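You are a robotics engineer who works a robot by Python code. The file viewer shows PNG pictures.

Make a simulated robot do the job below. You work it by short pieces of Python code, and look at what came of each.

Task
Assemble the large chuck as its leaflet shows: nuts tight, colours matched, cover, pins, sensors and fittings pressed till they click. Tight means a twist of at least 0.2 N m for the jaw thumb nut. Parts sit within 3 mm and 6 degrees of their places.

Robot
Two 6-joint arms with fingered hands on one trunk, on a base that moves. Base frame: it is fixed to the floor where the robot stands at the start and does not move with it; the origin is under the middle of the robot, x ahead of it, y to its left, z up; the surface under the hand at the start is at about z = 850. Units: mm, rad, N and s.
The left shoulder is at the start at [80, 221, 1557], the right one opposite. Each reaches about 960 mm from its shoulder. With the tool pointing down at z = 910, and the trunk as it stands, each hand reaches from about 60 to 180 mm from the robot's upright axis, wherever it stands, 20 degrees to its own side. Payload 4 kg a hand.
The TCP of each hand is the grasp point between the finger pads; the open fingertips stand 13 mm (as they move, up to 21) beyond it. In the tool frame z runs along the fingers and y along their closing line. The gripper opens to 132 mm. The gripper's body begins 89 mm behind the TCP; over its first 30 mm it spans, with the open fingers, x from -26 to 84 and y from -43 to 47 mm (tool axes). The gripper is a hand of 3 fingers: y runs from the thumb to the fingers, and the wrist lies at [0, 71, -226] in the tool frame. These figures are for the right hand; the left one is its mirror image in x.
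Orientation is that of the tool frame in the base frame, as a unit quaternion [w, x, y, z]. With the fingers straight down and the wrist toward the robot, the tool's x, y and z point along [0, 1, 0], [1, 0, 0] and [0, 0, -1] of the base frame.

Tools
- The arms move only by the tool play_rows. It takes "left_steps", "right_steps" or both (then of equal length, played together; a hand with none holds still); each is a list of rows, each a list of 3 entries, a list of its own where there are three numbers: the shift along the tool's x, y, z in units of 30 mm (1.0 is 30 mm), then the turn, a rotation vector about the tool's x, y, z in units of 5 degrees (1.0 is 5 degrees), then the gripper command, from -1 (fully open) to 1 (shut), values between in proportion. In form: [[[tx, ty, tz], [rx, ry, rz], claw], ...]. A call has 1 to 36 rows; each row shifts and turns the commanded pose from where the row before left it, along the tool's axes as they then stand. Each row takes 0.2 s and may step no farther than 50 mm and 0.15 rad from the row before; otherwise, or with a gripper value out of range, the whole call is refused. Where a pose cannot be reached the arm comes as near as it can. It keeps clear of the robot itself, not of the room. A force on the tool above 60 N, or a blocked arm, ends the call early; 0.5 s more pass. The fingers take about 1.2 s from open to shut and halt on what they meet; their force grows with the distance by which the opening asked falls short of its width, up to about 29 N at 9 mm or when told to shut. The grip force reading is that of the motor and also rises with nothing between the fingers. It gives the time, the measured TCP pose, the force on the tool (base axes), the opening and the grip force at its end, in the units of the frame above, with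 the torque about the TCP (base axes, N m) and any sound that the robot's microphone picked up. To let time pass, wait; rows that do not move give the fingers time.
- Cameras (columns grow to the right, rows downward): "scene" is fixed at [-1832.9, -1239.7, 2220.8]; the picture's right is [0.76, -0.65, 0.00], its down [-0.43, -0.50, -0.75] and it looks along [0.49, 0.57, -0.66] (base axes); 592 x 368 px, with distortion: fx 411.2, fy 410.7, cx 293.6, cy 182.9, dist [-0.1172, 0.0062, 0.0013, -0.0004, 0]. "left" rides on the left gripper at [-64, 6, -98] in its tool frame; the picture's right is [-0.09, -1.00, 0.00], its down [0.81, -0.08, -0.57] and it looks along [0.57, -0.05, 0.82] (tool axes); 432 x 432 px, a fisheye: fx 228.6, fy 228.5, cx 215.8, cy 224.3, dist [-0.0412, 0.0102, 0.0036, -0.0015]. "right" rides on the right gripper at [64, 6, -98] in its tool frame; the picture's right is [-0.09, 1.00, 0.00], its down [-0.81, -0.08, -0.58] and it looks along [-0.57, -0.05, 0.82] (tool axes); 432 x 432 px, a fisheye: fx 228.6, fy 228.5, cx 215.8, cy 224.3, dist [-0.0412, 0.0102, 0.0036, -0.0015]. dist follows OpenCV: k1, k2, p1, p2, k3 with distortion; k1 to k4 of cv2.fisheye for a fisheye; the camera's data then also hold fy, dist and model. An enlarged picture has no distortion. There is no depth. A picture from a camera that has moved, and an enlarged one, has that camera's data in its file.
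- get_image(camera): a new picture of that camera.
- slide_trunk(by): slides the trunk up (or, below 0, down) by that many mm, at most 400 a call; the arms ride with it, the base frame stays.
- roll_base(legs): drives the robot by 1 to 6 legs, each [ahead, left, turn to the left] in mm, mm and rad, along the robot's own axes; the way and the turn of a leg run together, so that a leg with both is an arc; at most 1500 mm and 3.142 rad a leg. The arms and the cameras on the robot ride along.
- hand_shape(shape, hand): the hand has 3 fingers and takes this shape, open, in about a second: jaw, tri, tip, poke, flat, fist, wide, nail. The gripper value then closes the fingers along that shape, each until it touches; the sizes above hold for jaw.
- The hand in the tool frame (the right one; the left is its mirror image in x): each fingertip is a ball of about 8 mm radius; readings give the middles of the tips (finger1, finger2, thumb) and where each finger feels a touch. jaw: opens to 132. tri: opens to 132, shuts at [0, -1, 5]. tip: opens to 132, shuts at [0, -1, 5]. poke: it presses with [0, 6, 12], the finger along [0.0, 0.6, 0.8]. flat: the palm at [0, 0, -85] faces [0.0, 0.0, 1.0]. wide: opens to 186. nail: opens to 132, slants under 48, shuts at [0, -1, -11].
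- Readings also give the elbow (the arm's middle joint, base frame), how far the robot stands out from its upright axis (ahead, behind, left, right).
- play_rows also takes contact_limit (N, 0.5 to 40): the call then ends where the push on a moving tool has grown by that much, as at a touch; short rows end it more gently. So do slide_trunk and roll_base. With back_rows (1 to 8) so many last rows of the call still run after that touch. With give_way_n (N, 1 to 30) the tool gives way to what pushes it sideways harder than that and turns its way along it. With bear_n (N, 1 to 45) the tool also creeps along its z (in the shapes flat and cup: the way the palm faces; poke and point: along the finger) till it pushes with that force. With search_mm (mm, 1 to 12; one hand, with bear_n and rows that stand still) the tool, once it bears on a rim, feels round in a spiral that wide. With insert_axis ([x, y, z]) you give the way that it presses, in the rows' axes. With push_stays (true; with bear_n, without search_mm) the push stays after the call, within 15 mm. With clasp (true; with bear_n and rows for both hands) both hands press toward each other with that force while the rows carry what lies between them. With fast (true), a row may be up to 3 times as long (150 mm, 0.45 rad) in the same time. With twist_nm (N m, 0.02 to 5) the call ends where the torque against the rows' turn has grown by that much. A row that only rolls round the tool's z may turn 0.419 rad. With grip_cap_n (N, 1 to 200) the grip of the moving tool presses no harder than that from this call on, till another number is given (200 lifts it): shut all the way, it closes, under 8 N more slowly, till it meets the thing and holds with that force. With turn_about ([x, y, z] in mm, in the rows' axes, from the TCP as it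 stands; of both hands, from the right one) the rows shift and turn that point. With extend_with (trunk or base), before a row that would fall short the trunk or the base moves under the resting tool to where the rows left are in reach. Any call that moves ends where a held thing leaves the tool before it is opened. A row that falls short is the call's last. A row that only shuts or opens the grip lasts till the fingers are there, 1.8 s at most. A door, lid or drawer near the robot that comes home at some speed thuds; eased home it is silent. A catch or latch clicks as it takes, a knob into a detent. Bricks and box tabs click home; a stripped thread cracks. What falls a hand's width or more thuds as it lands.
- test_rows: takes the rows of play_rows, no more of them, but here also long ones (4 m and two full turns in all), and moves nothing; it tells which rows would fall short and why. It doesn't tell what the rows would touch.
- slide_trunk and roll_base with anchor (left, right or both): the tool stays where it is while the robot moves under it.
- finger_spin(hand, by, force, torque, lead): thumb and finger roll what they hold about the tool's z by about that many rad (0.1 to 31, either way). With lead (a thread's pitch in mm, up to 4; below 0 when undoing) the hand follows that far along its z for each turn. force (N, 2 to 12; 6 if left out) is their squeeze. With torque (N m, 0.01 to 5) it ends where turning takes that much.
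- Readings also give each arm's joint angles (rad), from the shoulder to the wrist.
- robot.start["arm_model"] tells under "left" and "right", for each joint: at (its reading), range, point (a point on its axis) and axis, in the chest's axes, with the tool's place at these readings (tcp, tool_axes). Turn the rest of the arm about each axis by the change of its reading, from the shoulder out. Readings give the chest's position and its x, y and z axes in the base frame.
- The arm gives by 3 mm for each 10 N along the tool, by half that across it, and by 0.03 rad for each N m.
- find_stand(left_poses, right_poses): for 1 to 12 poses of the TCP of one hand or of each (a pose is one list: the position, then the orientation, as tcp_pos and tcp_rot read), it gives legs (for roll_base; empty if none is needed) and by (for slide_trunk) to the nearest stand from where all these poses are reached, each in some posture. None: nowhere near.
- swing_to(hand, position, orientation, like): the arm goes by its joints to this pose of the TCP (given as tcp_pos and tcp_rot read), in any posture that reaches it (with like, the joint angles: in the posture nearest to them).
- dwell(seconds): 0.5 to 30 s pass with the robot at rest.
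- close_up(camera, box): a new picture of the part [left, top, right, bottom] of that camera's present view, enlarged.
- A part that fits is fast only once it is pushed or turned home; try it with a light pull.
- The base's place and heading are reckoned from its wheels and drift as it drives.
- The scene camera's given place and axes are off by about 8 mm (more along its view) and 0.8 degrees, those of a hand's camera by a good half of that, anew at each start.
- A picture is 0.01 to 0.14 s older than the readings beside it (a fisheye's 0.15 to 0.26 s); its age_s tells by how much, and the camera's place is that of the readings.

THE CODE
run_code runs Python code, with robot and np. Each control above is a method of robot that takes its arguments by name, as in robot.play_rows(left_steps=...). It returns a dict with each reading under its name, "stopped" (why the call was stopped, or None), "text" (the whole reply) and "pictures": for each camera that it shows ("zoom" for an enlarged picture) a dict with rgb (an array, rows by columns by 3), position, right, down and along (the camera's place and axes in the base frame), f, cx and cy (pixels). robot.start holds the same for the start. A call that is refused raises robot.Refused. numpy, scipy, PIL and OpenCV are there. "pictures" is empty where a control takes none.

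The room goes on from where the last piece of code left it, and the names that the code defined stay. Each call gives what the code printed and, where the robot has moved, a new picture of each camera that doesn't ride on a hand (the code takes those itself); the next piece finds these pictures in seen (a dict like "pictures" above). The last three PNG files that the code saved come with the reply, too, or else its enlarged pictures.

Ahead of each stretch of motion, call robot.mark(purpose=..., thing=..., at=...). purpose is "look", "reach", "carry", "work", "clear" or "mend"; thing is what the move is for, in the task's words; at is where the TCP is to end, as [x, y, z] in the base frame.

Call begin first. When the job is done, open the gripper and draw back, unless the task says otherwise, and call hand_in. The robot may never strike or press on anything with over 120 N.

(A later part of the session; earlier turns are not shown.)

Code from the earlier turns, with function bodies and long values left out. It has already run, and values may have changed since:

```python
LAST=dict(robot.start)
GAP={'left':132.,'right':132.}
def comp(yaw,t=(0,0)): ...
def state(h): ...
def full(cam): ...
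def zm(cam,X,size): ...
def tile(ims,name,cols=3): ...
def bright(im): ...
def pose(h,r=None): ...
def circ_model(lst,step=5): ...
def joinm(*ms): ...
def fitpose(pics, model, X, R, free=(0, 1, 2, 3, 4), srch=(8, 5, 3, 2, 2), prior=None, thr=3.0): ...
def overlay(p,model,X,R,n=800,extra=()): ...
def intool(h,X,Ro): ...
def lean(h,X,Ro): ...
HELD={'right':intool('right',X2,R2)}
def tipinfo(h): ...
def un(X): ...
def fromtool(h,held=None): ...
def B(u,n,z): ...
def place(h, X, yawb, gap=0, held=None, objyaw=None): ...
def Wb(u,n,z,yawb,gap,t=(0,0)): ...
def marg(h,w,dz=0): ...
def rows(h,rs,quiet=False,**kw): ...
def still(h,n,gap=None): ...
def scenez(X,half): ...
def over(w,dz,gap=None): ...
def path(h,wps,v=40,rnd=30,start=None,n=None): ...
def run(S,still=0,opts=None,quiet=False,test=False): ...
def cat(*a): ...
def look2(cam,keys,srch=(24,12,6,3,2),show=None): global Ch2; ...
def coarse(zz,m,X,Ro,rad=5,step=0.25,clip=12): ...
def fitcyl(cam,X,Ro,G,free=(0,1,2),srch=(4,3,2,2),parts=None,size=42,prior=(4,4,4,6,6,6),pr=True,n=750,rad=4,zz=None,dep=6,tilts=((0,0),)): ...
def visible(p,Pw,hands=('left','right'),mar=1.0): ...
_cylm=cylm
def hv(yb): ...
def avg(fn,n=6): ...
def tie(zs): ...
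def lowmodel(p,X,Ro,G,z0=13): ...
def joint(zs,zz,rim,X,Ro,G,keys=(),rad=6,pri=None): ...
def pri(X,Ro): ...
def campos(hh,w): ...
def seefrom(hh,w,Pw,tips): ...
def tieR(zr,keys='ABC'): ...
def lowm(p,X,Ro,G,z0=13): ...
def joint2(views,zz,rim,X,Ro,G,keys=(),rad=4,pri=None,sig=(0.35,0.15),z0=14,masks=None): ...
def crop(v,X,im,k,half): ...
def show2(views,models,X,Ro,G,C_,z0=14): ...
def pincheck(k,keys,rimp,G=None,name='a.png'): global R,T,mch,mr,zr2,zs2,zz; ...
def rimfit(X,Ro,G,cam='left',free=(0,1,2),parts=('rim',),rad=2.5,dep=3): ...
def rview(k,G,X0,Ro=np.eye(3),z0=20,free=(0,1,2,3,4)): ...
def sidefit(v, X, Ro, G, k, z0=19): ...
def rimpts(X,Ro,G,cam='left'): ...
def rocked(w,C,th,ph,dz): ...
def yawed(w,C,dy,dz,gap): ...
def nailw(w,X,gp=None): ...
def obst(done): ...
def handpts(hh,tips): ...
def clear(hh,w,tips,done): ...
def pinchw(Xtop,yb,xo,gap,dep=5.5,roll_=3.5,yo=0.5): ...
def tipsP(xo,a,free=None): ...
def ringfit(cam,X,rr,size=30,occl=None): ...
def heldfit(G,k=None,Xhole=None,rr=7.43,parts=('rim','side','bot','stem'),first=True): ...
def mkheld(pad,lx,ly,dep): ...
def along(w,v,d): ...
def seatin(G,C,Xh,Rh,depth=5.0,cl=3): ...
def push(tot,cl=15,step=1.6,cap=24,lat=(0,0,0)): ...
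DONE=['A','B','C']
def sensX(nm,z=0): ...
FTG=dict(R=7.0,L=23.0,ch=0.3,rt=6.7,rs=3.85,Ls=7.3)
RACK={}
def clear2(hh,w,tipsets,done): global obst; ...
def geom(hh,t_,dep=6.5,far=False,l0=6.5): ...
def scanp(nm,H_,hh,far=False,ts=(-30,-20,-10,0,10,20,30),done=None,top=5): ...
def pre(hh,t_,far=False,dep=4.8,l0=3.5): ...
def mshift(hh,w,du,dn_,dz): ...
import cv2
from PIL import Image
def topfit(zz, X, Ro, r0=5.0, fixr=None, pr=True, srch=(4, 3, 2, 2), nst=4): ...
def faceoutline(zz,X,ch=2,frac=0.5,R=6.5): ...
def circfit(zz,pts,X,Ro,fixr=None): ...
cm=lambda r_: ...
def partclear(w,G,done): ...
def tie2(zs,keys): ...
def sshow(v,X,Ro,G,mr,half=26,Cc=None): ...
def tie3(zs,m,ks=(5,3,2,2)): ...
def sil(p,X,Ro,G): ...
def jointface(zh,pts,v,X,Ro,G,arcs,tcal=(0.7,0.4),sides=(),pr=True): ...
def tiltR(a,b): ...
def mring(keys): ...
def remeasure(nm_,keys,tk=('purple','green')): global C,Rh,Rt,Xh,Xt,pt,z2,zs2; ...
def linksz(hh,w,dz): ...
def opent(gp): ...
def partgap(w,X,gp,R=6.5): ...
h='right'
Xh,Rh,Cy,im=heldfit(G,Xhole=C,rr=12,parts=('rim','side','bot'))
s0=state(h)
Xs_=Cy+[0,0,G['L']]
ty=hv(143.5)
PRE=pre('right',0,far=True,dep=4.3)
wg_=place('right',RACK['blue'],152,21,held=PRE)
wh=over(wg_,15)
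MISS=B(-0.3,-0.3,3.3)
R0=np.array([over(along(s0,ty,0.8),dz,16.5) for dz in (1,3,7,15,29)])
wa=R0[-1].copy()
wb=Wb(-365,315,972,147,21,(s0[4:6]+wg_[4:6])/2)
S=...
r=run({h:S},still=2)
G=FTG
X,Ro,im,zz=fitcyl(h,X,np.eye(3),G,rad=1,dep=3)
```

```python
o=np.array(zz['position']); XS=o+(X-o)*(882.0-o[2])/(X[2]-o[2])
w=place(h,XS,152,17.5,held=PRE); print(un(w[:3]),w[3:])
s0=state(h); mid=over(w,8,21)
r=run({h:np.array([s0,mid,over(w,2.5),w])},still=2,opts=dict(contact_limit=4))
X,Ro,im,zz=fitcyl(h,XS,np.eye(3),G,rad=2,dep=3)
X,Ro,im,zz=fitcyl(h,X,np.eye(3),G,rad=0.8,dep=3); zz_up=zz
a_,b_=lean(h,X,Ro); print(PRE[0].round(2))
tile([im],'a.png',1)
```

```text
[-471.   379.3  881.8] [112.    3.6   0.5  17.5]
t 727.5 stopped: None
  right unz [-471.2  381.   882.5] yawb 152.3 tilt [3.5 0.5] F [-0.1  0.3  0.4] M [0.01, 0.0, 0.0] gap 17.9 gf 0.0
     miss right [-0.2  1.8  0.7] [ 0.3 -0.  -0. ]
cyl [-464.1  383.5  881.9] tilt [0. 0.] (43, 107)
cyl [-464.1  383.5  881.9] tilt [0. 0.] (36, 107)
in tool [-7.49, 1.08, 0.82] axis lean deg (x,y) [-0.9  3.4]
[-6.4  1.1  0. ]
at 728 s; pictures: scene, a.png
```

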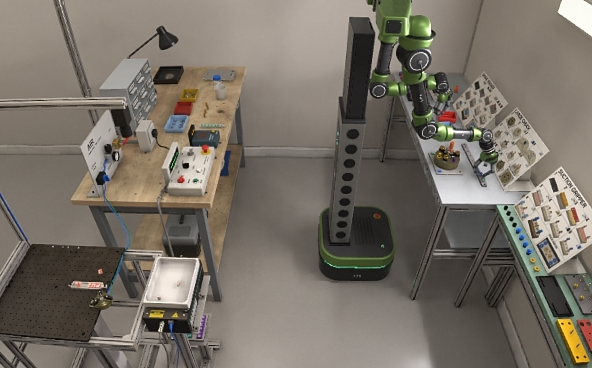

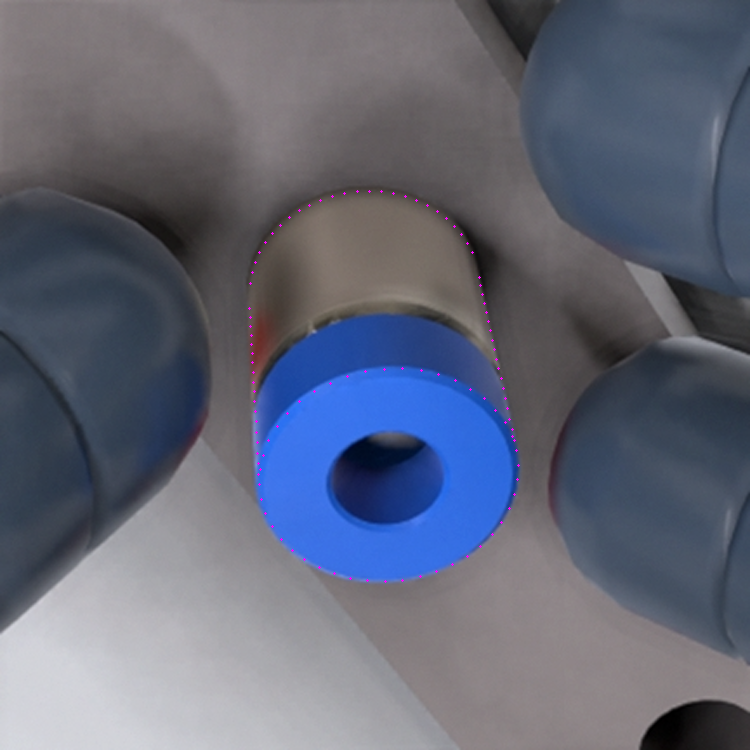

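```python
XS=X.copy(); XS[2]-=0.3
w=place(h,XS,152.3,17.5,held=PRE); s0=state(h); w[3:6]=s0[3:6]; print(un(w[:3]-s0[:3]))
r=run({h:np.array([s0,w])},still=1,quiet=True)
X,Ro,im0,zz=fitcyl(h,XS,np.eye(3),G,rad=2,dep=1.5); zz_up=zz; a_,b_=lean(h,X,Ro); XS=X.copy()
if -7.6<a_[0]<-5.3 and -1.5<a_[2]<0.9:
    r=rows(h,still(h,3,0),grip_cap_n=10); GAP[h]=0
    tipinfo(h)
    HELD[h]=mkheld((-6.2,2.6,4.3),-2,7,4.6)
    Xh,Rh,_,im=heldfit(G,parts=('rim','side','bot'))
    print('moved',un(Xh-XS), 'base',un(Xh-Rh[:,2]*G['L']-(XS-[0,0,G['L']])))
    tile([im0,im],'a.png',2)
```

```text
[ 1.   0.5 -1.1]
cyl [-463.   381.9  880.6] tilt [0. 0.] (35, 107)
in tool [-7.64, 0.8, 0.86] axis lean deg (x,y) [-1.   3.3]
at 728 s; pictures: scene, 2293_zoom.png
```

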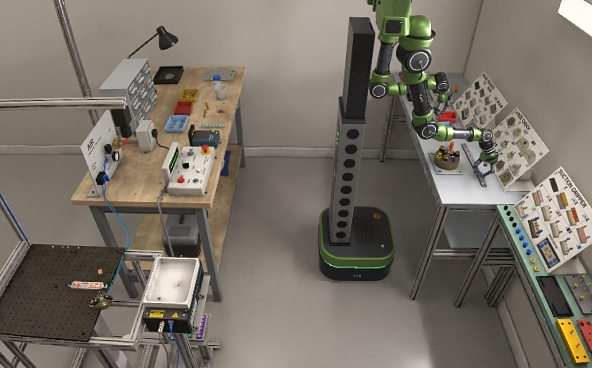

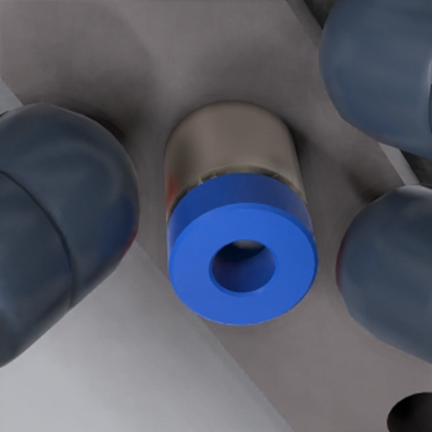

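```python
print(un(state(h)[:3]))
X,Ro,im0,zz=fitcyl(h,XS,np.eye(3),G,rad=1,dep=3); lean(h,X,Ro); zz_up=zz
o=np.array(zz['position']); XS=o+(X-o)*(881.4-o[2])/(X[2]-o[2]); a_,b_=lean(h,XS,Ro)
if -7.6<a_[0]<-5.3 and -1.5<a_[2]<0.9:
    r=rows(h,still(h,3,0),grip_cap_n=10); GAP[h]=0
    tipinfo(h)
    HELD[h]=mkheld((-6.2,2.6,4.3),-2,7,4.6)
    Xh,Rh,_,im=heldfit(G,parts=('rim','side','bot'))
    print('moved',un(Xh-XS), 'base',un(Xh-Rh[:,2]*G['L']-(XS-[0,0,G['L']])))
    tile([im0,im],'a.png',2)
```

```text
[-470.2  379.1  881.3]
cyl [-463.3  381.6  881.2] tilt [0. 0.] (43, 107)
in tool [-7.21, 0.98, 0.21] axis lean deg (x,y) [-1.   3.3]
in tool [-7.1, 0.99, 0.05] axis lean deg (x,y) [-1.   3.3]
t 729.6 stopped: None
  right unz [-470.1  379.2  881.5] yawb 152.4 tilt [3.5 0.3] F [0.1 0.3 0.3] M [0.03, 0.02, -0.05] gap 5.3 gf 7.0
     tips [[12.5, 4.8, 3.9], [-11.9, 13.1, 6.0], [-0.5, -10.9, 3.5]] touch [None, [-8.1, 8.7, 6.2], [-1.5, -4.3, 4.9]]
centres z [877.6 876.5 877.4]
  touch 1 [  -7.5 -592.4  876. ] dist 5.8 down 5 deg
  touch 2 [  -8.7 -607.   876.4] dist 6.8 down 8 deg
cyl [-463.6  377.9  883.6] tilt [ 3.7 -7.3] (41, 60)
in tool [-5.2, 4.27, -1.76] axis lean deg (x,y) [-0.9 11.4]
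moved [-0.2 -3.6  2.2] base [-1.4 -1.1  2.4]
at 730 s; pictures: scene, a.png
```

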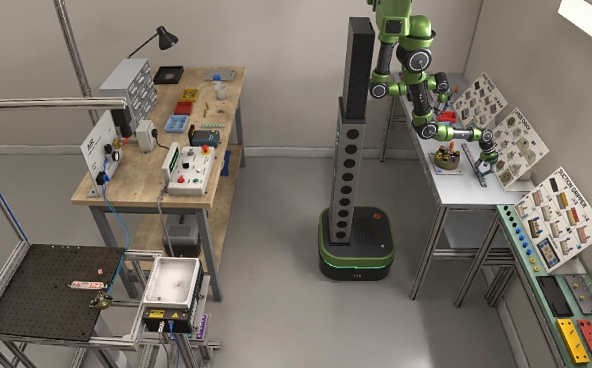

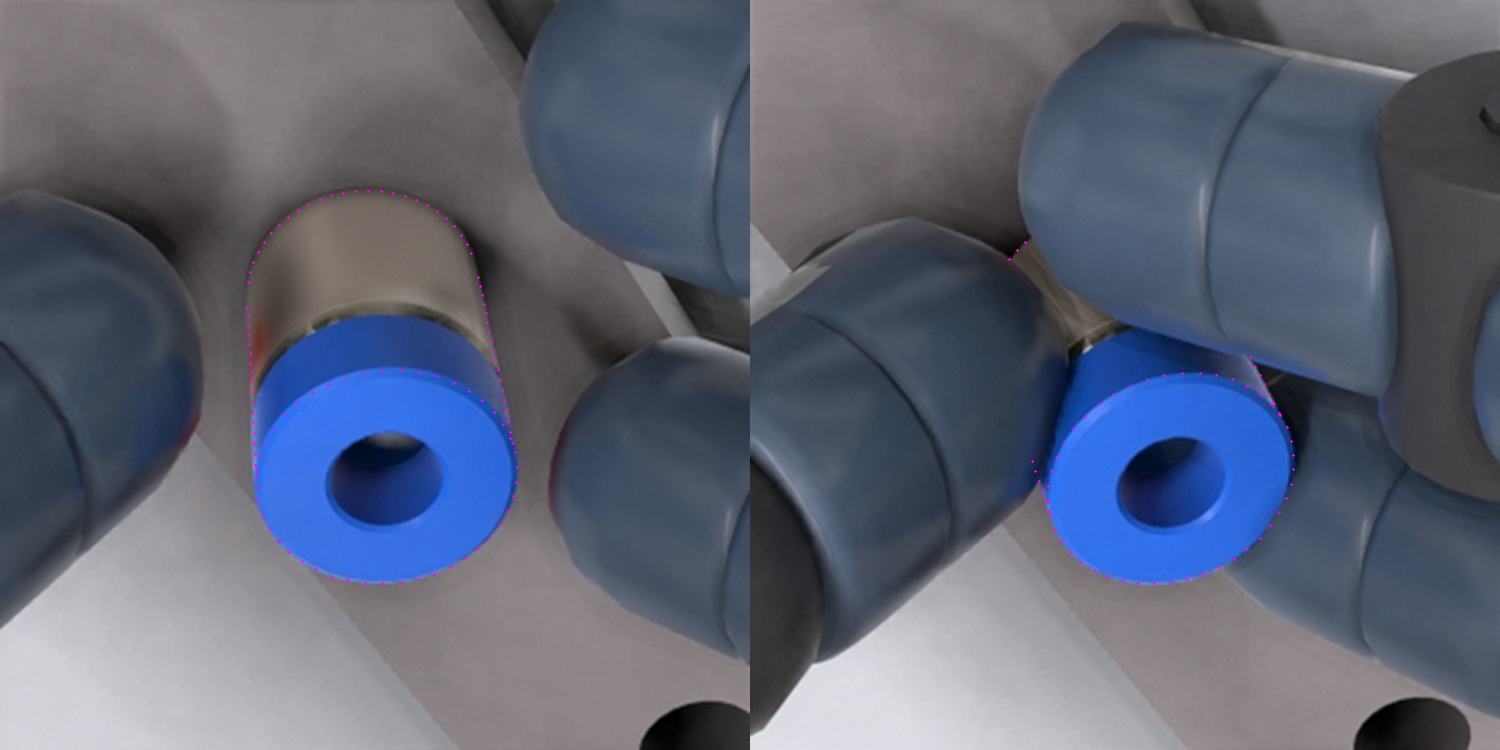

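```python
o=np.array(zz['position']); Xh=o+(Xh-o)*(882.6-o[2])/(Xh[2]-o[2]); HELD[h]=lean(h,Xh,Rh)
C=sensX('blue'); tc=np.array(LAST[h+'_fingertips']); tsets=(tc,(tc+opent(17))/2,opent(17))
def lowz(w,tt):
    P,Rr=handpts(h,tt); return round(float(((w[:3]+P@comp(w[3],w[4:6]).T)[:,2]-Rr).min()-C[2]),1)
for yb in (140,146,152,158,164):
    w=place(h,C+[0,0,G['L']],yb); print(yb,w[4:6].round(1),[clear(h,w,tt,DONE) for tt in tsets[::2]],[lowz(w,tt) for tt in tsets[::2]],marg(h,w)[0],marg(h,over(w,40))[0])
s0=state(h); s0[6]=0; YB=153
wt=place(h,C+[0,0,G['L']+G['Ls']+7.5],YB); print(un(wt[:3]),wt[3:])
l1,l2,l3=[along(s0,Rh[:,2],d_) for d_ in (2.5,7,14)]
wa=l3.copy(); wa[2]=918
wb=place(h,B(-478,230,925),152); wc=place(h,C+B(-8,0,G['L']+G['Ls']+30),YB)
S=cat(np.array([s0,l1,l2,l3]),path(h,[wa,wb,wc,over(wt,12)],v=30,rnd=18,start=l3),np.array([over(wt,12),over(wt,4),wt]))
for s in S: print(un(s[:3]),s[3:].round(1),clear(h,s,tsets[0],DONE),partclear(s,G,DONE),marg(h,s)[0])
```

```text
in tool [-5.89, 4.26, -0.76] axis lean deg (x,y) [-0.9 11.4]
140 [11.4  1.1] [(13.6, 'body'), (13.8, 'body')] [0.9, -0.6] 0.75 0.65
146 [11.3  2.3] [(14.7, 'body'), (15.3, 'body')] [0.9, -0.6] 0.8 0.7
152 [11.   3.4] [(15.9, 'body'), (16.8, 'body')] [0.9, -0.6] 0.78 0.71
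158 [10.5  4.5] [(17.1, 'body'), (18.3, 'body')] [0.9, -0.6] 0.66 0.62
164 [10.   5.6] [(18.2, 'body'), (18.2, 'body')] [0.9, -0.6] 0.54 0.51
[-435.4  167.   891.6] [113.   10.9   3.6   0. ]
[-470.1  379.2  881.5] [112.4   3.5   0.3   0. ] (79.2, 'body') (99, None) 0.68
[-470.   378.9  884. ] [112.4   3.5   0.3   0. ] (79.6, 'body') (99, None) 0.68
[-469.7  378.3  888.4] [112.4   3.5   0.3   0. ] (80.4, 'body') (99, None) 0.67
[-469.2  377.4  895.3] [112.4   3.5   0.3   0. ] (82.0, 'body') (99, None) 0.66
[-469.3  376.8  910.6] [112.4   3.5   0.3   0. ] (87.9, 'body') (99, None) 0.64
[-472.   351.8  918.9] [112.3   4.8   0.8   0. ] (75.1, 'body') (97.9, 'body') 0.6
[-475.   324.1  919.9] [112.3   6.2   1.4   0. ] (60.7, 'body') (80.5, 'body') 0.58
[-478.   296.3  920.9] [112.2   7.6   2.    0. ] (51.1, 'body') (66.3, 'body') 0.56
[-481.   268.5  921.9] [112.1   9.    2.6   0. ] (43.9, 'body') (56.5, 'body') 0.54
[-483.4  240.7  922.8] [112.   10.4   3.2   0. ] (41.1, 'body') (51.8, 'body') 0.53
[-474.6  214.7  921. ] [112.3  11.    3.5   0. ] (33.2, 'body') (42.0, 'body') 0.56
[-459.4  191.4  917.6] [112.6  10.9   3.5   0. ] (25.1, 'body') (31.4, 'body') 0.62
[-443.4  169.3  912.4] [113.   10.9   3.6   0. ] (21.6, 'body') (26.3, 'body') 0.69
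[-435.4  167.   903.6] [113.   10.9   3.6   0. ] (16.1, 'body') (21.0, 'body') 0.73
[-435.4  167.   895.6] [113.   10.9   3.6   0. ] (16.1, 'body') (21.0, 'body') 0.74
[-435.4  167.   891.6] [113.   10.9   3.6   0. ] (16.1, 'body') (21.0, 'body') 0.74
at 730 s; pictures: none, as the robot has not moved
```

```python
robot.mark(purpose='carry',thing='blue fitting',at=[float(v) for v in place(h,C+[0,0,G['L']],YB)[:3]])
r=run({h:S},still=3); tipinfo(h)
Xh,Rh,_,im=heldfit(G,parts=('rim','side','bot'))
zs=avg(lambda:scenez(C+[0,0,15],6),5)
ims=[cv2.resize(bright(zs['rgb']),(700,452),interpolation=cv2.INTER_CUBIC),cv2.resize(bright(full(h)['rgb']),(452,452)),cv2.resize(im,(448,452))]
Image.fromarray(np.hstack(ims)).save('a.png')
```

```text
t 733.4 stopped: None
  right unz [-435.   168.8  891.9] yawb 152.8 tilt [10.7  3.7] F [ 0.4  0.2 -0.2] M [-0.01, 0.02, 0.01] gap 3.8 gf 9.8
     tips [[12.8, 0.8, 1.9], [-11.9, 13.1, 6.0], [0.3, -10.0, 4.0]] touch [None, [-8.2, 7.9, 6.2], [-1.6, -4.0, 5.2]]
     miss right [0.5 1.8 0.3] [-0.2 -0.2  0.1]
centres z [890.  888.7 886. ]
  touch 1 [-146.1 -430.3  887.5] dist 6.4 down 11 deg
  touch 2 [-147.6 -443.7  886. ] dist 6.4 down -0 deg
cyl [-427.2  168.1  891.9] tilt [-2.2  1.5] (31, 38)
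in tool [-6.58, 4.03, 0.88] axis lean deg (x,y) [0.5 8.9]
at 733 s; pictures: scene, a.png
```

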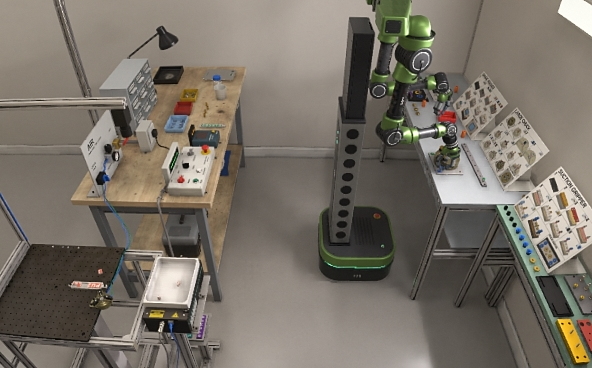

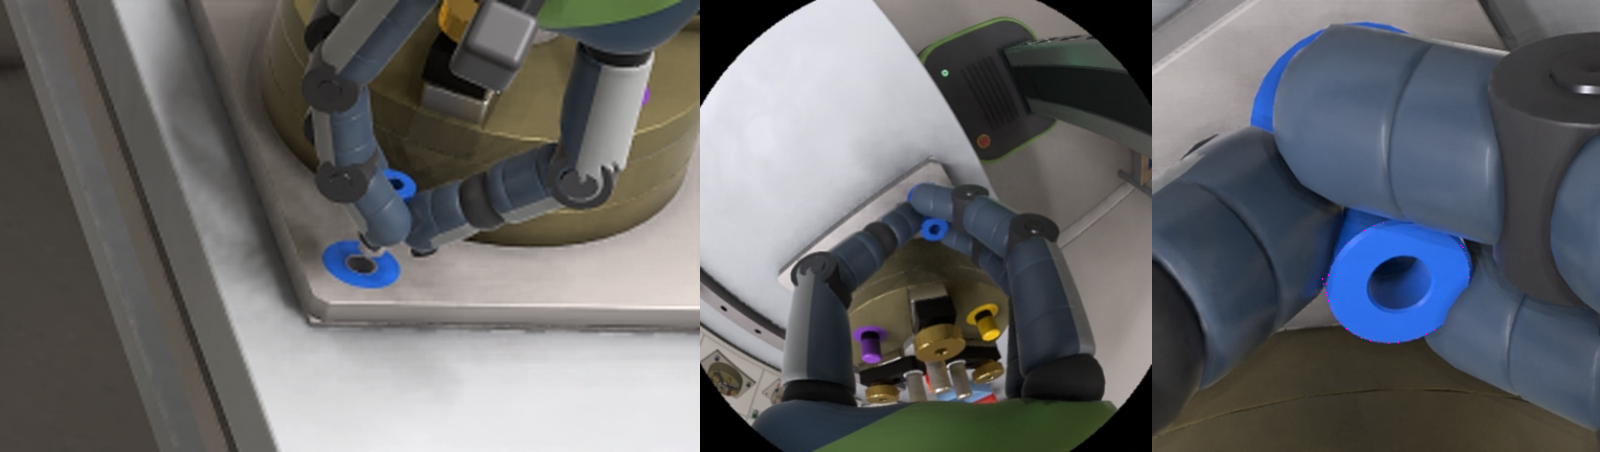

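```python
look2(h,['blue','purple','yellow'],srch=(24,12,6,3,2),show='b.png'); C=sensX('blue')
Cy,n_=ringfit(h,C,12,size=40); print('ring',un(Cy),un(Cy-C),n_)
# calibrate the top of the fitting on the upright picture
def topm(rb,ro=6.93,zr=-0.4): return joinm(circ_model([(ro,zr)],5),circ_model([(rb,0)],8))
best=[]
for rb in np.arange(2.8,3.5,0.05):
    X_,R_,n_=fitpose(zz_up,topm(rb),XS,np.eye(3),free=(0,1,2),srch=(3,2,2),thr=2); best.append((n_[0],round(rb,2),un(X_).tolist()))
print(sorted(best)[-4:]); RB=sorted(best)[-1][1]
X_,R_,n_=fitpose(zz_up,topm(RB),XS,np.eye(3),srch=(3,2,2),thr=2); print('upright',un(X_),np.degrees(un(R_[:,2])[:2]),n_)
z2=avg(lambda:zm(h,Xh,24),3); m=topm(RB); ok=visible(z2,Xh+m[0]@Rh.T,mar=0.2); m=(m[0][ok],m[1][ok])
Xt,Rt,n_=fitpose(z2,m,Xh,Rh,srch=(8,5,3,2,2),thr=2); print('held',un(Xt),np.degrees(un(Rt[:,2])[:2]),n_); lean(h,Xt,Rt)
print('tip off',un(Xt-Rt[:,2]*(G['L']+G['Ls'])-C))
zs2,_=tie2(zs,['blue']); zs2=tie3(zs2,mring(['blue']))
def sil(p,X,Ro,G): return _cylm(p,X,Ro,dict(G,extra=[(3.1,0)] if G is FTG else G['extra']),('rim','side','bot','stem'))
tile([cv2.resize(i_,(530,530)) for i_ in sshow(zs2,Xt,Rt,G,mring(['blue']),half=24,Cc=C+[0,0,16])]+[overlay(z2,m,Xt,Rt,530)],'a.png',3)
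```

```text
chuck [-349.8  222.6  902.9] (56, 405)
ring [-429.4  163.8  859.7] [-1.8 -2.2  0. ] (0, 1)
[(61, np.float64(2.8), [-464.7560949576855, 380.90230853815456, 883.3120392817627]), (61, np.float64(3.2), [-464.76949564889975, 380.9152119964048, 883.3505268281228]), (62, np.float64(2.95), [-464.7401596560717, 380.91671633842685, 883.2873613691177]), (62, np.float64(3.1), [-464.8070002650548, 380.8920340584413, 883.3912607088714])]
upright [-464.6  381.   883.1] [-0.2 -0.4] (48, 117)
held [-428.4  167.8  893.5] [-1.5  0.2] (48, 99)
in tool [-5.45, 4.11, -0.77] axis lean deg (x,y) [ 0.5 10.3]
tip off [-0.1  1.8  6.7]
tie n 36 rms 0.35
at 733 s; pictures: b.png, a.png
```

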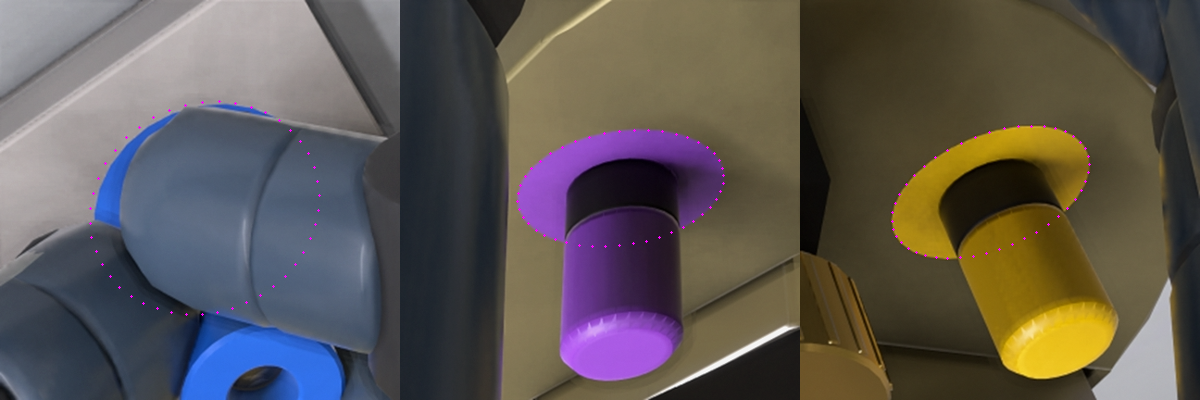

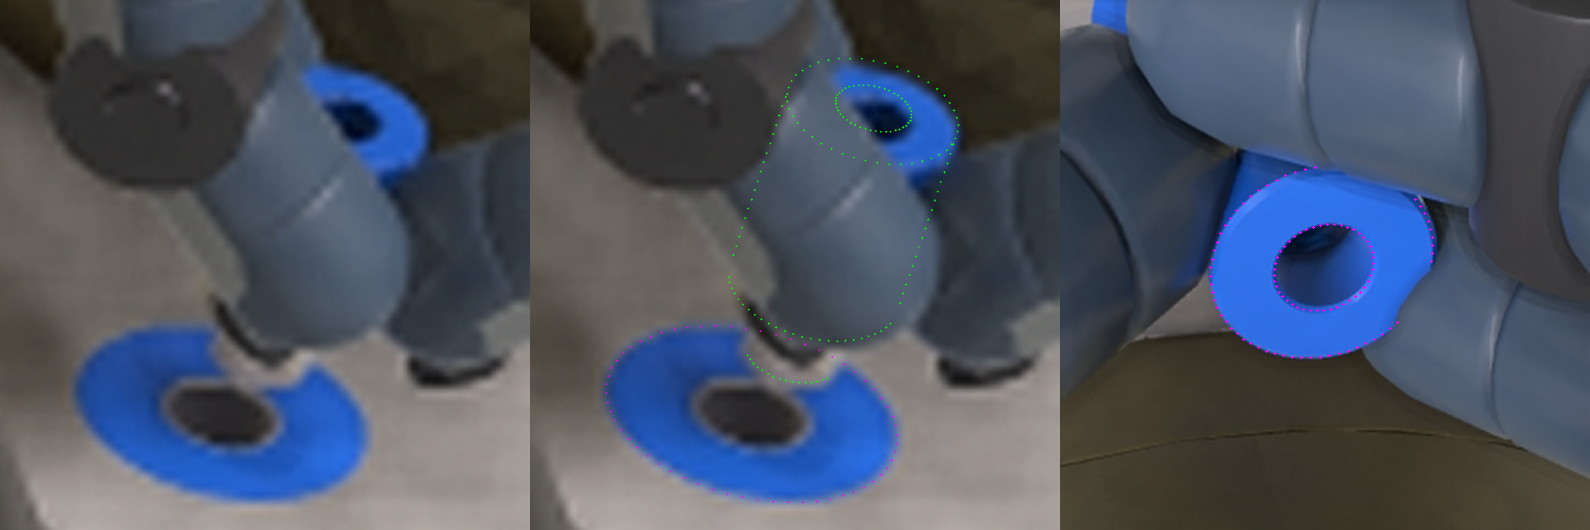

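```python
Rh=tiltR(-1.4,0.6); Xh=C+B(0.5,2.0,5.5)+Rh[:,2]*(G['L']+G['Ls']); HELD[h]=lean(h,Xh,Rh)
w=place(h,C+[0,0,G['L']+G['Ls']+2.2],YB); s0=state(h); s0[6]=0; print(un(w[:3]-s0[:3]),w[3:]-s0[3:])
r=run({h:np.array([s0,over(w,1.5),w])},still=3,opts=dict(contact_limit=3))
def remF(nm_,keys,scene=True):
    global C,Xh,Rh,Xt,Rt,z2,zs2
    look2(h,keys,srch=(16,10,6,3,2)); C=sensX(nm_); Xh,Rh=fromtool(h)
    z2=avg(lambda:zm(h,Xh,24),3); m=topm(3.1,7.03); ok=visible(z2,Xh+m[0]@Rh.T,mar=0.2); m=(m[0][ok],m[1][ok]); Xc,_=coarse(z2,m,Xh,Rh,rad=2,step=0.15)
    Xt,Rt,n_=fitpose(z2,m,Xc,Rh,srch=(8,5,3,2,2),thr=2); print('held',un(Xt),np.degrees(un(Rt[:,2])[:2]),n_); lean(h,Xt,Rt)
    print('tip off',un(Xt-Rt[:,2]*(G['L']+G['Ls'])-C),'top off',un(Xt-C-[0,0,G['L']]))
    zs=avg(lambda:scenez(C+[0,0,15],6),5); zs2,_=tie2(zs,[nm_]); zs2=tie3(zs2,mring([nm_]))
    tile([cv2.resize(i_,(530,530)) for i_ in sshow(zs2,Xt,Rt,G,mring([nm_]),half=24,Cc=C+[0,0,13])]+[overlay(z2,m,Xt,Rt,530)],'a.png',3)
remF('blue',['blue','purple','yellow'])
```

```text
in tool [-6.15, 3.78, 0.37] axis lean deg (x,y) [ 0.2 10. ]
[ 0.2 -2.2 -3.1] [ 0.2 -1.5  0.5  0. ]
t 734.6 stopped: None
  right unz [-434.8  165.7  888.7] yawb 153.2 tilt [9.4 4.2] F [0.  0.2 0. ] M [-0.03, 0.0, 0.02] gap 3.8 gf 9.8
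     tips [[12.8, 0.8, 1.9], [-11.9, 13.1, 6.0], [0.3, -10.0, 4.0]] touch [None, [-8.0, 8.2, 7.1], [-2.9, -3.8, 5.4]]
     miss right [-0.  -0.9 -0.1] [0.2 0.2 0. ]
chuck [-350.   221.9  903.4] (36, 405)
held [-427.5  164.8  889. ] [ 0.3 -1. ] (41, 105)
in tool [-6.14, 4.1, 0.39] axis lean deg (x,y) [ 0.3 11.2]
tip off [0.1 0.1 1.7] top off [ 0.3 -0.4  9. ]
tie n 42 rms 0.21
at 735 s; pictures: scene, a.png
```

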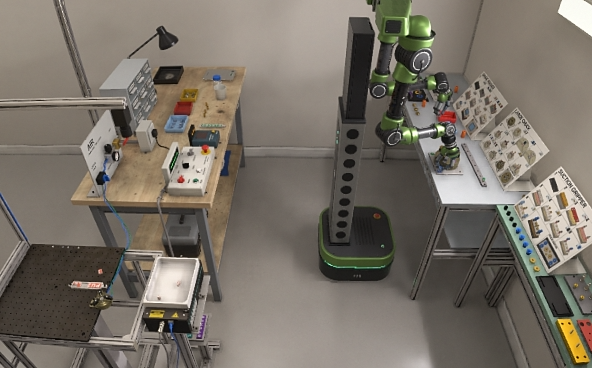

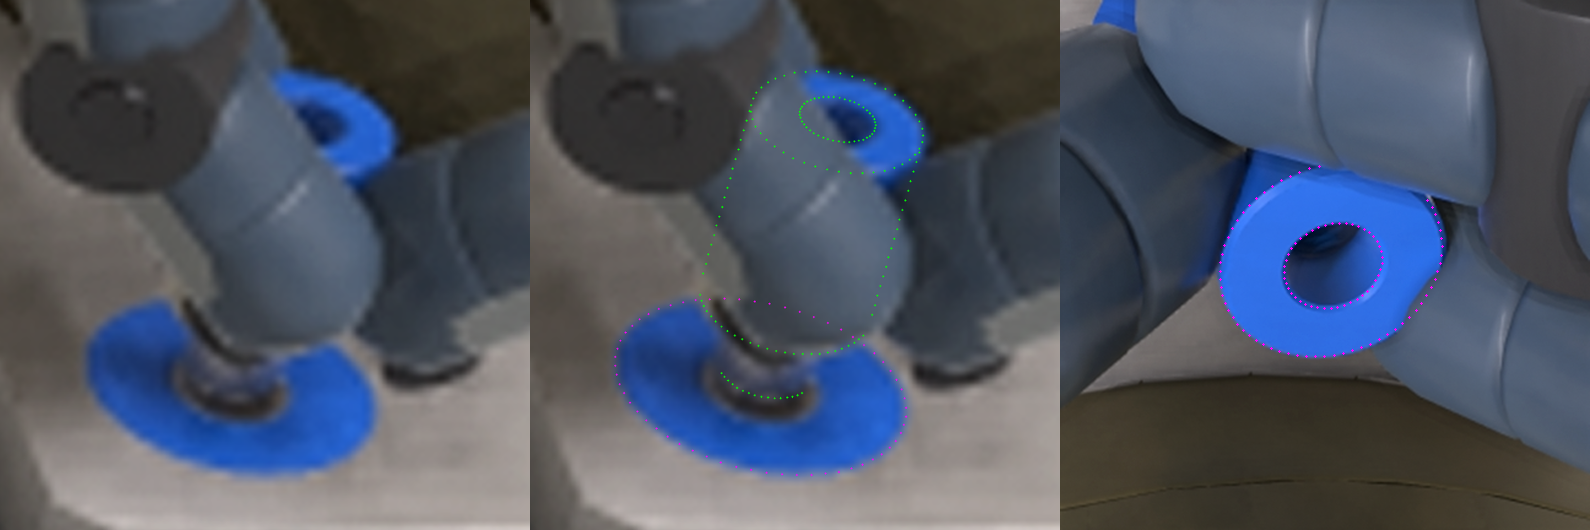

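```python
HELD[h]=intool(h,Xt,Rt)
robot.mark(purpose='work',thing='blue fitting',at=[float(v) for v in pose(h)[0]-[0,0,9]])
r=seatin(G,C,Xt,Rt,depth=4.5); tipinfo(h)
remF('blue',['blue','purple','yellow'])
```

```text
t 736.2 stopped: None
  right unz [-434.   165.7  882.3] yawb 153.2 tilt [9.4 4.1] F [ 0.5 -0.3 -0.3] M [-0.01, -0.01, -0.01] gap 3.4 gf 10.2
     tips [[12.8, 0.8, 1.9], [-11.9, 13.1, 6.0], [0.3, -10.0, 4.0]] touch [None, [-7.6, 7.8, 6.0], [-1.7, -4.4, 4.8]]
     miss right [ 0.9  0.1 -0.2] [-0.   0.1 -0. ]
None down 6.4 of 1.7 to the mouth
centres z [880.5 878.7 876.5]
  touch 1 [-148.5 -428.   877.7] dist 6.8 down 8 deg
  touch 2 [-149.1 -441.5  876.7] dist 6.0 down -2 deg
chuck [-349.5  222.   904. ] (35, 405)
held [-426.7  164.7  882.5] [-1.1 -1.9] (49, 98)
in tool [-6.09, 4.16, 0.5] axis lean deg (x,y) [ 1.9 11.4]
tip off [ 1.1  0.4 -5.4] top off [ 0.6 -0.6  1.9]
tie n 27 rms 0.16
at 736 s; pictures: scene, a.png
```

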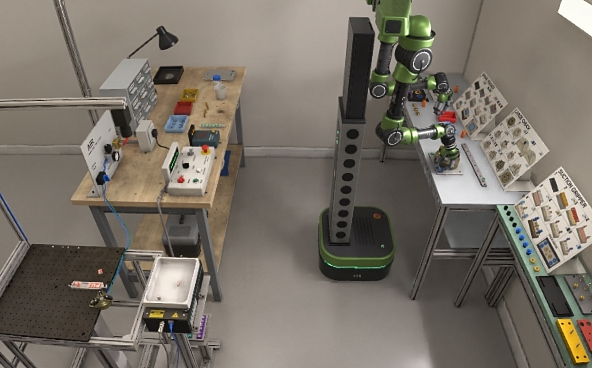

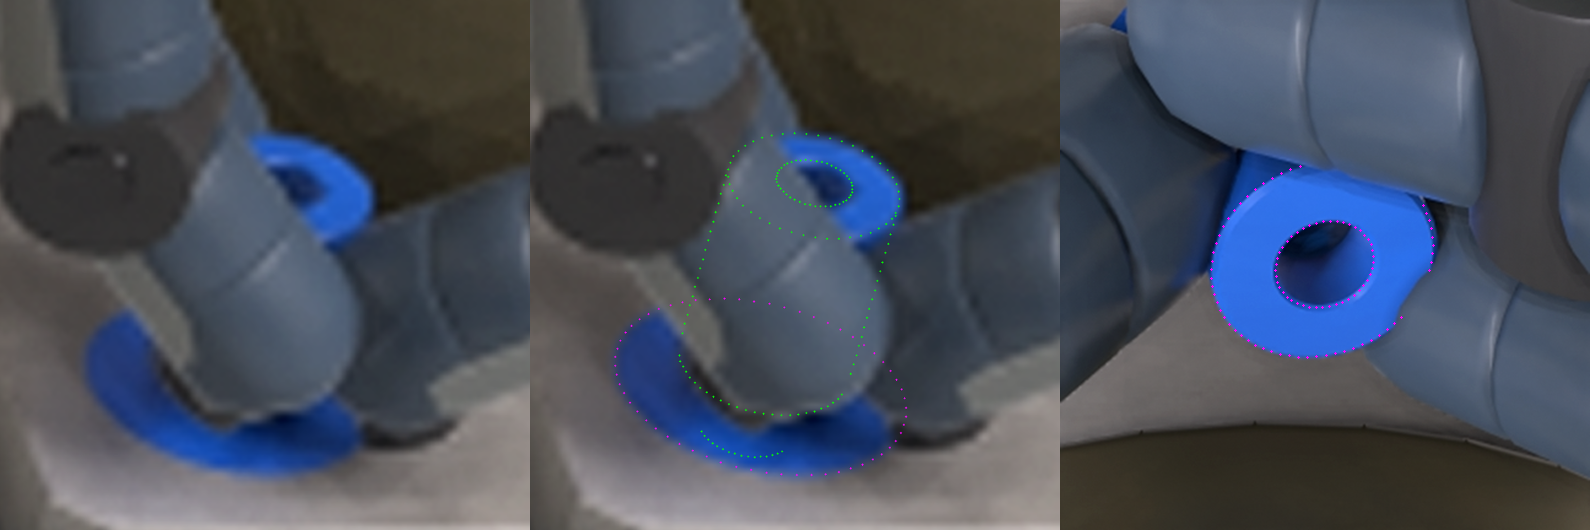

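```python
HELD[h]=intool(h,Xt,Rt)
r=push(8.5,lat=B(-0.2,0.2,0))
HELD[h]=intool(h,C+[0,0,G['L']],np.eye(3))
remF('blue',['blue','purple','yellow'])
```

```text
t 738.4 stopped: None
  > heard: snap
  right unz [-433.9  166.3  877.4] yawb 153.3 tilt [9.3 4. ] F [ 1.1 -0.3  9.8] M [0.09, -0.01, 0.01] gap 3.5 gf 24.4
     tips [[10.9, -2.9, -0.2], [-12.1, 13.3, 4.5], [0.3, -8.0, 3.8]] touch [None, [-8.6, 9.6, 5.6], [0.6, -2.6, 3.3]]
     miss right [0.3 0.4 3.7] [ 0.2 -0.1 -0.1]
heard snap down 4.8
centres z [877.1 875.3 872.3]
  touch 1 [-147.8 -426.3  873.6] dist 5.2 down 19 deg
  touch 2 [-151.3 -441.4  873.7] dist 5.4 down -15 deg
chuck [-349.5  220.7  903.7] (50, 405)
held [-426.3  164.   879.8] [-0.9 -1.8] (37, 96)
in tool [-5.81, 5.82, -1.36] axis lean deg (x,y) [ 1.6 11.3]
tip off [ 1.5  0.8 -7.8] top off [ 1.1 -0.  -0.5]
tie n 6 rms 0.32
at 738 s; pictures: scene, a.png
```

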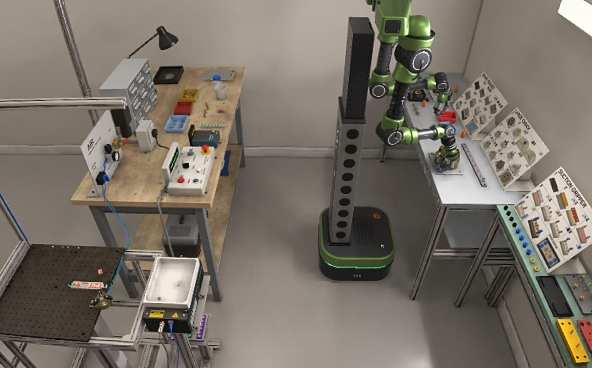

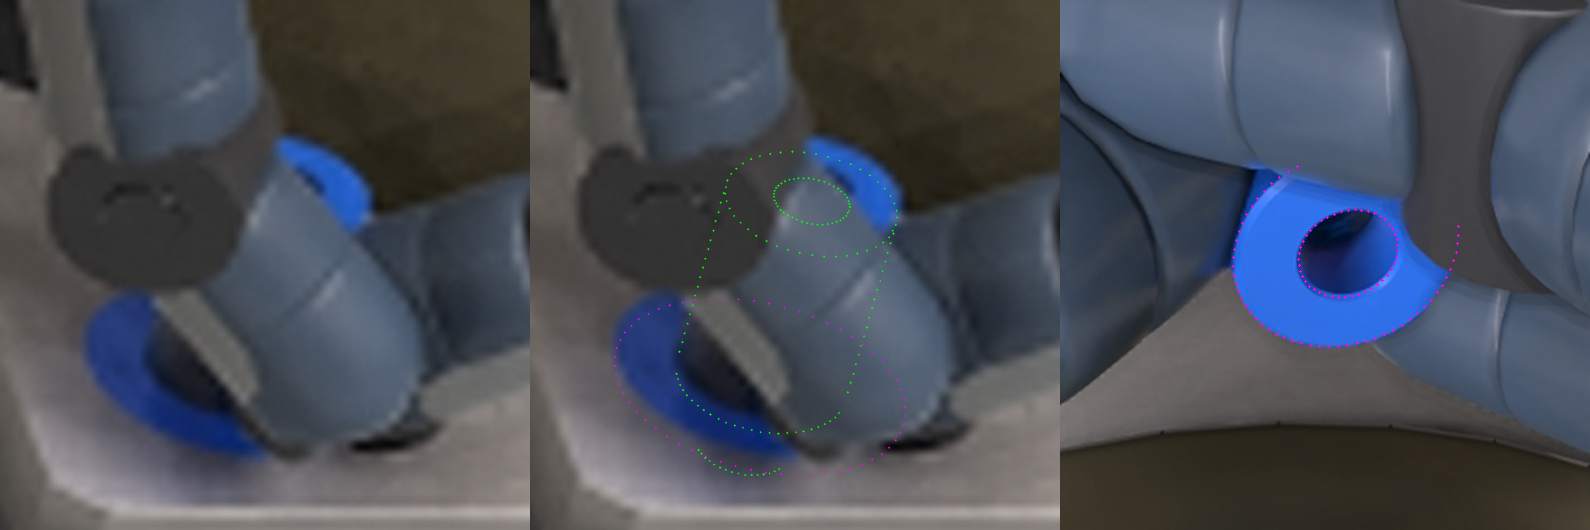

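```python
DONE.append('blue'); s0=state(h); s0[6]=0; Xs_=Xt.copy(); ty=hv(153.3)
for sh in (0,1.2):
  for dz,gp in [(0.5,20),(6,20),(14,20)]:
    w_=over(along(s0,ty,sh),dz,gp); print(sh,dz,gp,clear(h,w_,opent(gp),[d_ for d_ in DONE if d_!='blue']),partgap(w_,Xs_,gp,7),lowz(w_,opent(gp)))
nm='green'; PRE=mkheld((6.3,1.8,4.3),1.7,6.5,4.5); YP=158
wg_=place('right',RACK['green']+B(2,-1,0.4),YP,21,held=PRE); wh=over(wg_,15); print(un(wg_[:3]),wg_[3:],marg(h,wg_)[0])
MISS=B(0.2,0.2,3.4)
R0=np.array([over(along(s0,ty,1.2),dz,21) for dz in (1,3.5,9,18)])
wa=R0[-1].copy(); wa[2]=918; wa[:3]+=B(-10,0,0); wb=Wb(-490,235,924,155,21,(s0[4:6]+wg_[4:6])/2)
S=cat(np.vstack([s0,R0]),path(h,[wa,wb,over(wh,30),over(wh,16)],v=32,rnd=18,start=R0[-1]),np.array([over(wh,16),over(wh,6),wh]))
for s in S: print(un(s[:3]),s[3:].round(1),clear(h,s,opent(s[6]),DONE),marg(h,s)[0])
S[1:,:3]+=MISS
run({h:S},still=2,test=True)
```

```text
0 0.5 20 (16.4, 'body') [ 7.3 -0.3  8.6] -1.1
0 6 20 (16.4, 'body') [7.4 0.  8.6] 4.4
0 14 20 (16.4, 'body') [10.3  4.8  9.2] 12.4
1.2 0.5 20 (16.8, 'body') [8.  0.8 7.4] -1.1
1.2 6 20 (16.8, 'body') [8.2 1.1 7.4] 4.4
1.2 14 20 (16.8, 'body') [11.   5.4  8.1] 12.4
[-505.4  386.9  880.8] [118.    4.9   4.6  21. ] 0.46
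[-433.9  166.3  877.4] [113.3   9.3   4.    0. ] (-6.8, 'blue') 0.78
[-433.4  165.2  878.4] [113.3   9.3   4.   21. ] (2.1, 'blue') 0.79
[-433.4  165.2  880.9] [113.3   9.3   4.   21. ] (2.1, 'blue') 0.78
[-433.4  165.2  886.4] [113.3   9.3   4.   21. ] (2.4, 'blue') 0.78
[-433.4  165.2  895.4] [113.3   9.3   4.   21. ] (7.2, 'blue') 0.76
[-440.2  165.7  910.2] [113.3   9.3   4.   21. ] (16.3, 'blue') 0.73
[-457.3  186.   919.8] [113.8   8.7   4.1  21. ] (25.6, 'blue') 0.64
[-473.7  210.6  921.9] [114.4   7.9   4.2  21. ] (33.3, 'body') 0.56
[-488.2  236.4  923.8] [115.    7.2   4.3  21. ] (45.0, 'body') 0.5
[-493.1  265.5  924.4] [115.6   6.7   4.3  21. ] (53.4, 'body') 0.47
[-496.1  295.   924.7] [116.2   6.3   4.4  21. ] (63.8, 'body') 0.45
[-499.1  324.6  925. ] [116.8   5.8   4.4  21. ] (78.0, 'body') 0.43
[-502.1  354.1  925.4] [117.4   5.4   4.5  21. ] (96.2, 'body') 0.41
[-505.   383.3  923.6] [117.9   5.    4.6  21. ] (99, None) 0.41
[-505.4  386.9  911.8] [118.    4.9   4.6  21. ] (99, None) 0.42
[-505.4  386.9  901.8] [118.    4.9   4.6  21. ] (99, None) 0.43
[-505.4  386.9  895.8] [118.    4.9   4.6  21. ] (99, None) 0.44
18 every row is in reach
right fingertips at the last pose, as now bent (base frame): [[-39.0, -645.0, 894.0], [-26.0, -619.0, 890.0], [-27.0, -644.0, 890.0]]
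right [0.78, 0.78, 0.78, 0.77, 0.76, 0.72, 0.64, 0.56, 0.5, 0.47, 0.44, 0.43, 0.41, 0.4, 0.41, 0.43, 0.43, 0.43, 0.43]
at 738 s; pictures: scene
```

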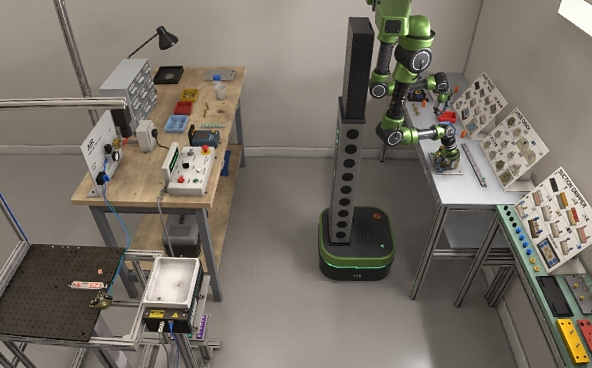

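```python
robot.mark(purpose='reach',thing='green fitting',at=[float(v) for v in wg_[:3]])
r=run({h:S},still=3); print(r.get('heard'))
X,Ro,im,zz=fitcyl(h,RACK['green'],np.eye(3),G,rad=6)
X,Ro,im,zz=fitcyl(h,X,np.eye(3),G,rad=1,dep=3)
tile([im],'a.png',1)
```

```text
t 742.3 stopped: None
  right unz [-508.3  385.6  895.6] yawb 157.7 tilt [4.8 4.7] F [-0.3  0.1  0.2] M [0.01, -0.02, -0.02] gap 20.5 gf 0.1
     miss right [-3.2 -1.5 -3.6] [-0.3 -0.1  0.1]
None
cyl [-510.5  380.8  883.1] tilt [0. 0.] (84, 107)
cyl [-510.5  380.8  882.9] tilt [0. 0.] (84, 107)
at 742 s; pictures: scene, a.png
```

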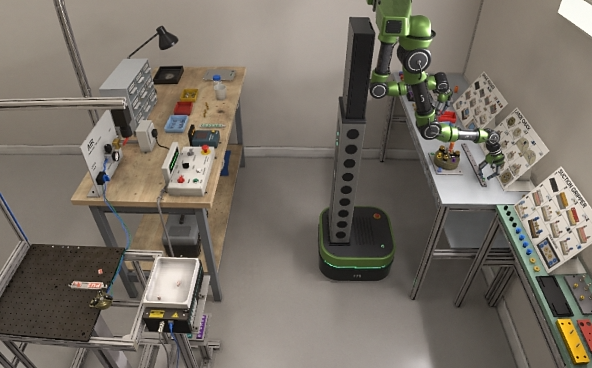

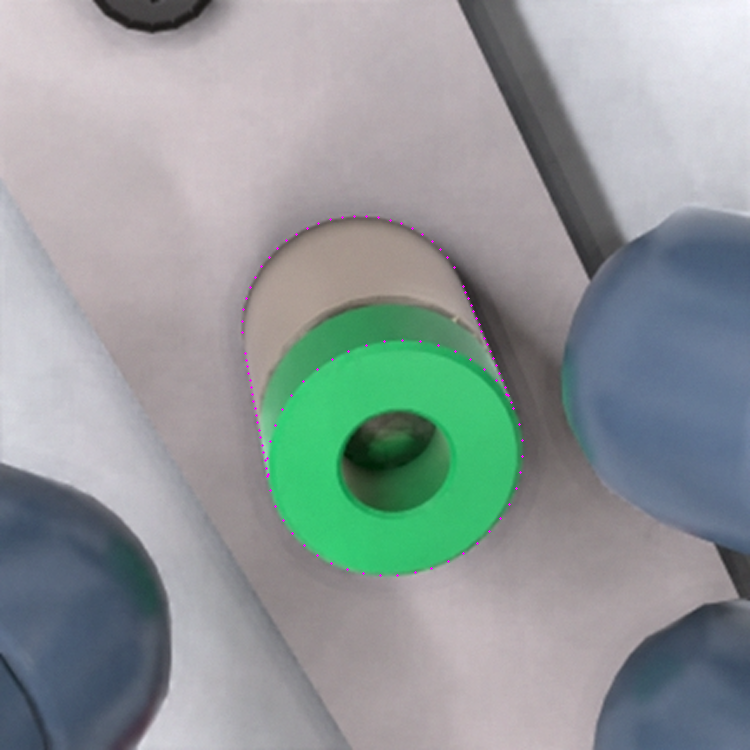

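```python
o=np.array(zz['position']); XS=o+(X-o)*(882.0-o[2])/(X[2]-o[2])
w=place(h,XS,YP,21,held=PRE); print(un(w[:3]),w[3:],partgap(w,XS,21,7))
s0=state(h); mid=over(w,8,21)
r=run({h:np.array([s0,mid,over(w,2.5),w])},still=2,opts=dict(contact_limit=4))
X,Ro,im,zz=fitcyl(h,XS,np.eye(3),G,rad=2,dep=3)
X,Ro,im,zz=fitcyl(h,X,np.eye(3),G,rad=0.8,dep=3); zz_up=zz
a_,b_=lean(h,X,Ro); print(PRE[0].round(2))
tile([im],'a.png',1)
```

```text
[-504.9  385.4  881.4] [118.    4.9   4.6  21. ] [ 2.9 10.   6.5]
t 743.6 stopped: None
  right unz [-504.4  386.5  879.9] yawb 157.8 tilt [4.8 4.7] F [-0.4  0.1  0.1] M [0.0, 0.04, 0.01] gap 20.5 gf 0.1
     miss right [ 0.5  1.1 -1.4] [-0.2 -0.2  0.2]
cyl [-510.1  381.8  882.6] tilt [0. 0.] (82, 107)
cyl [-510.1  381.8  882.5] tilt [0. 0.] (72, 107)
in tool [7.12, 2.44, -2.0] axis lean deg (x,y) [2.  6.4]
[ 6.4  2.3 -0.2]
at 744 s; pictures: scene, a.png
```

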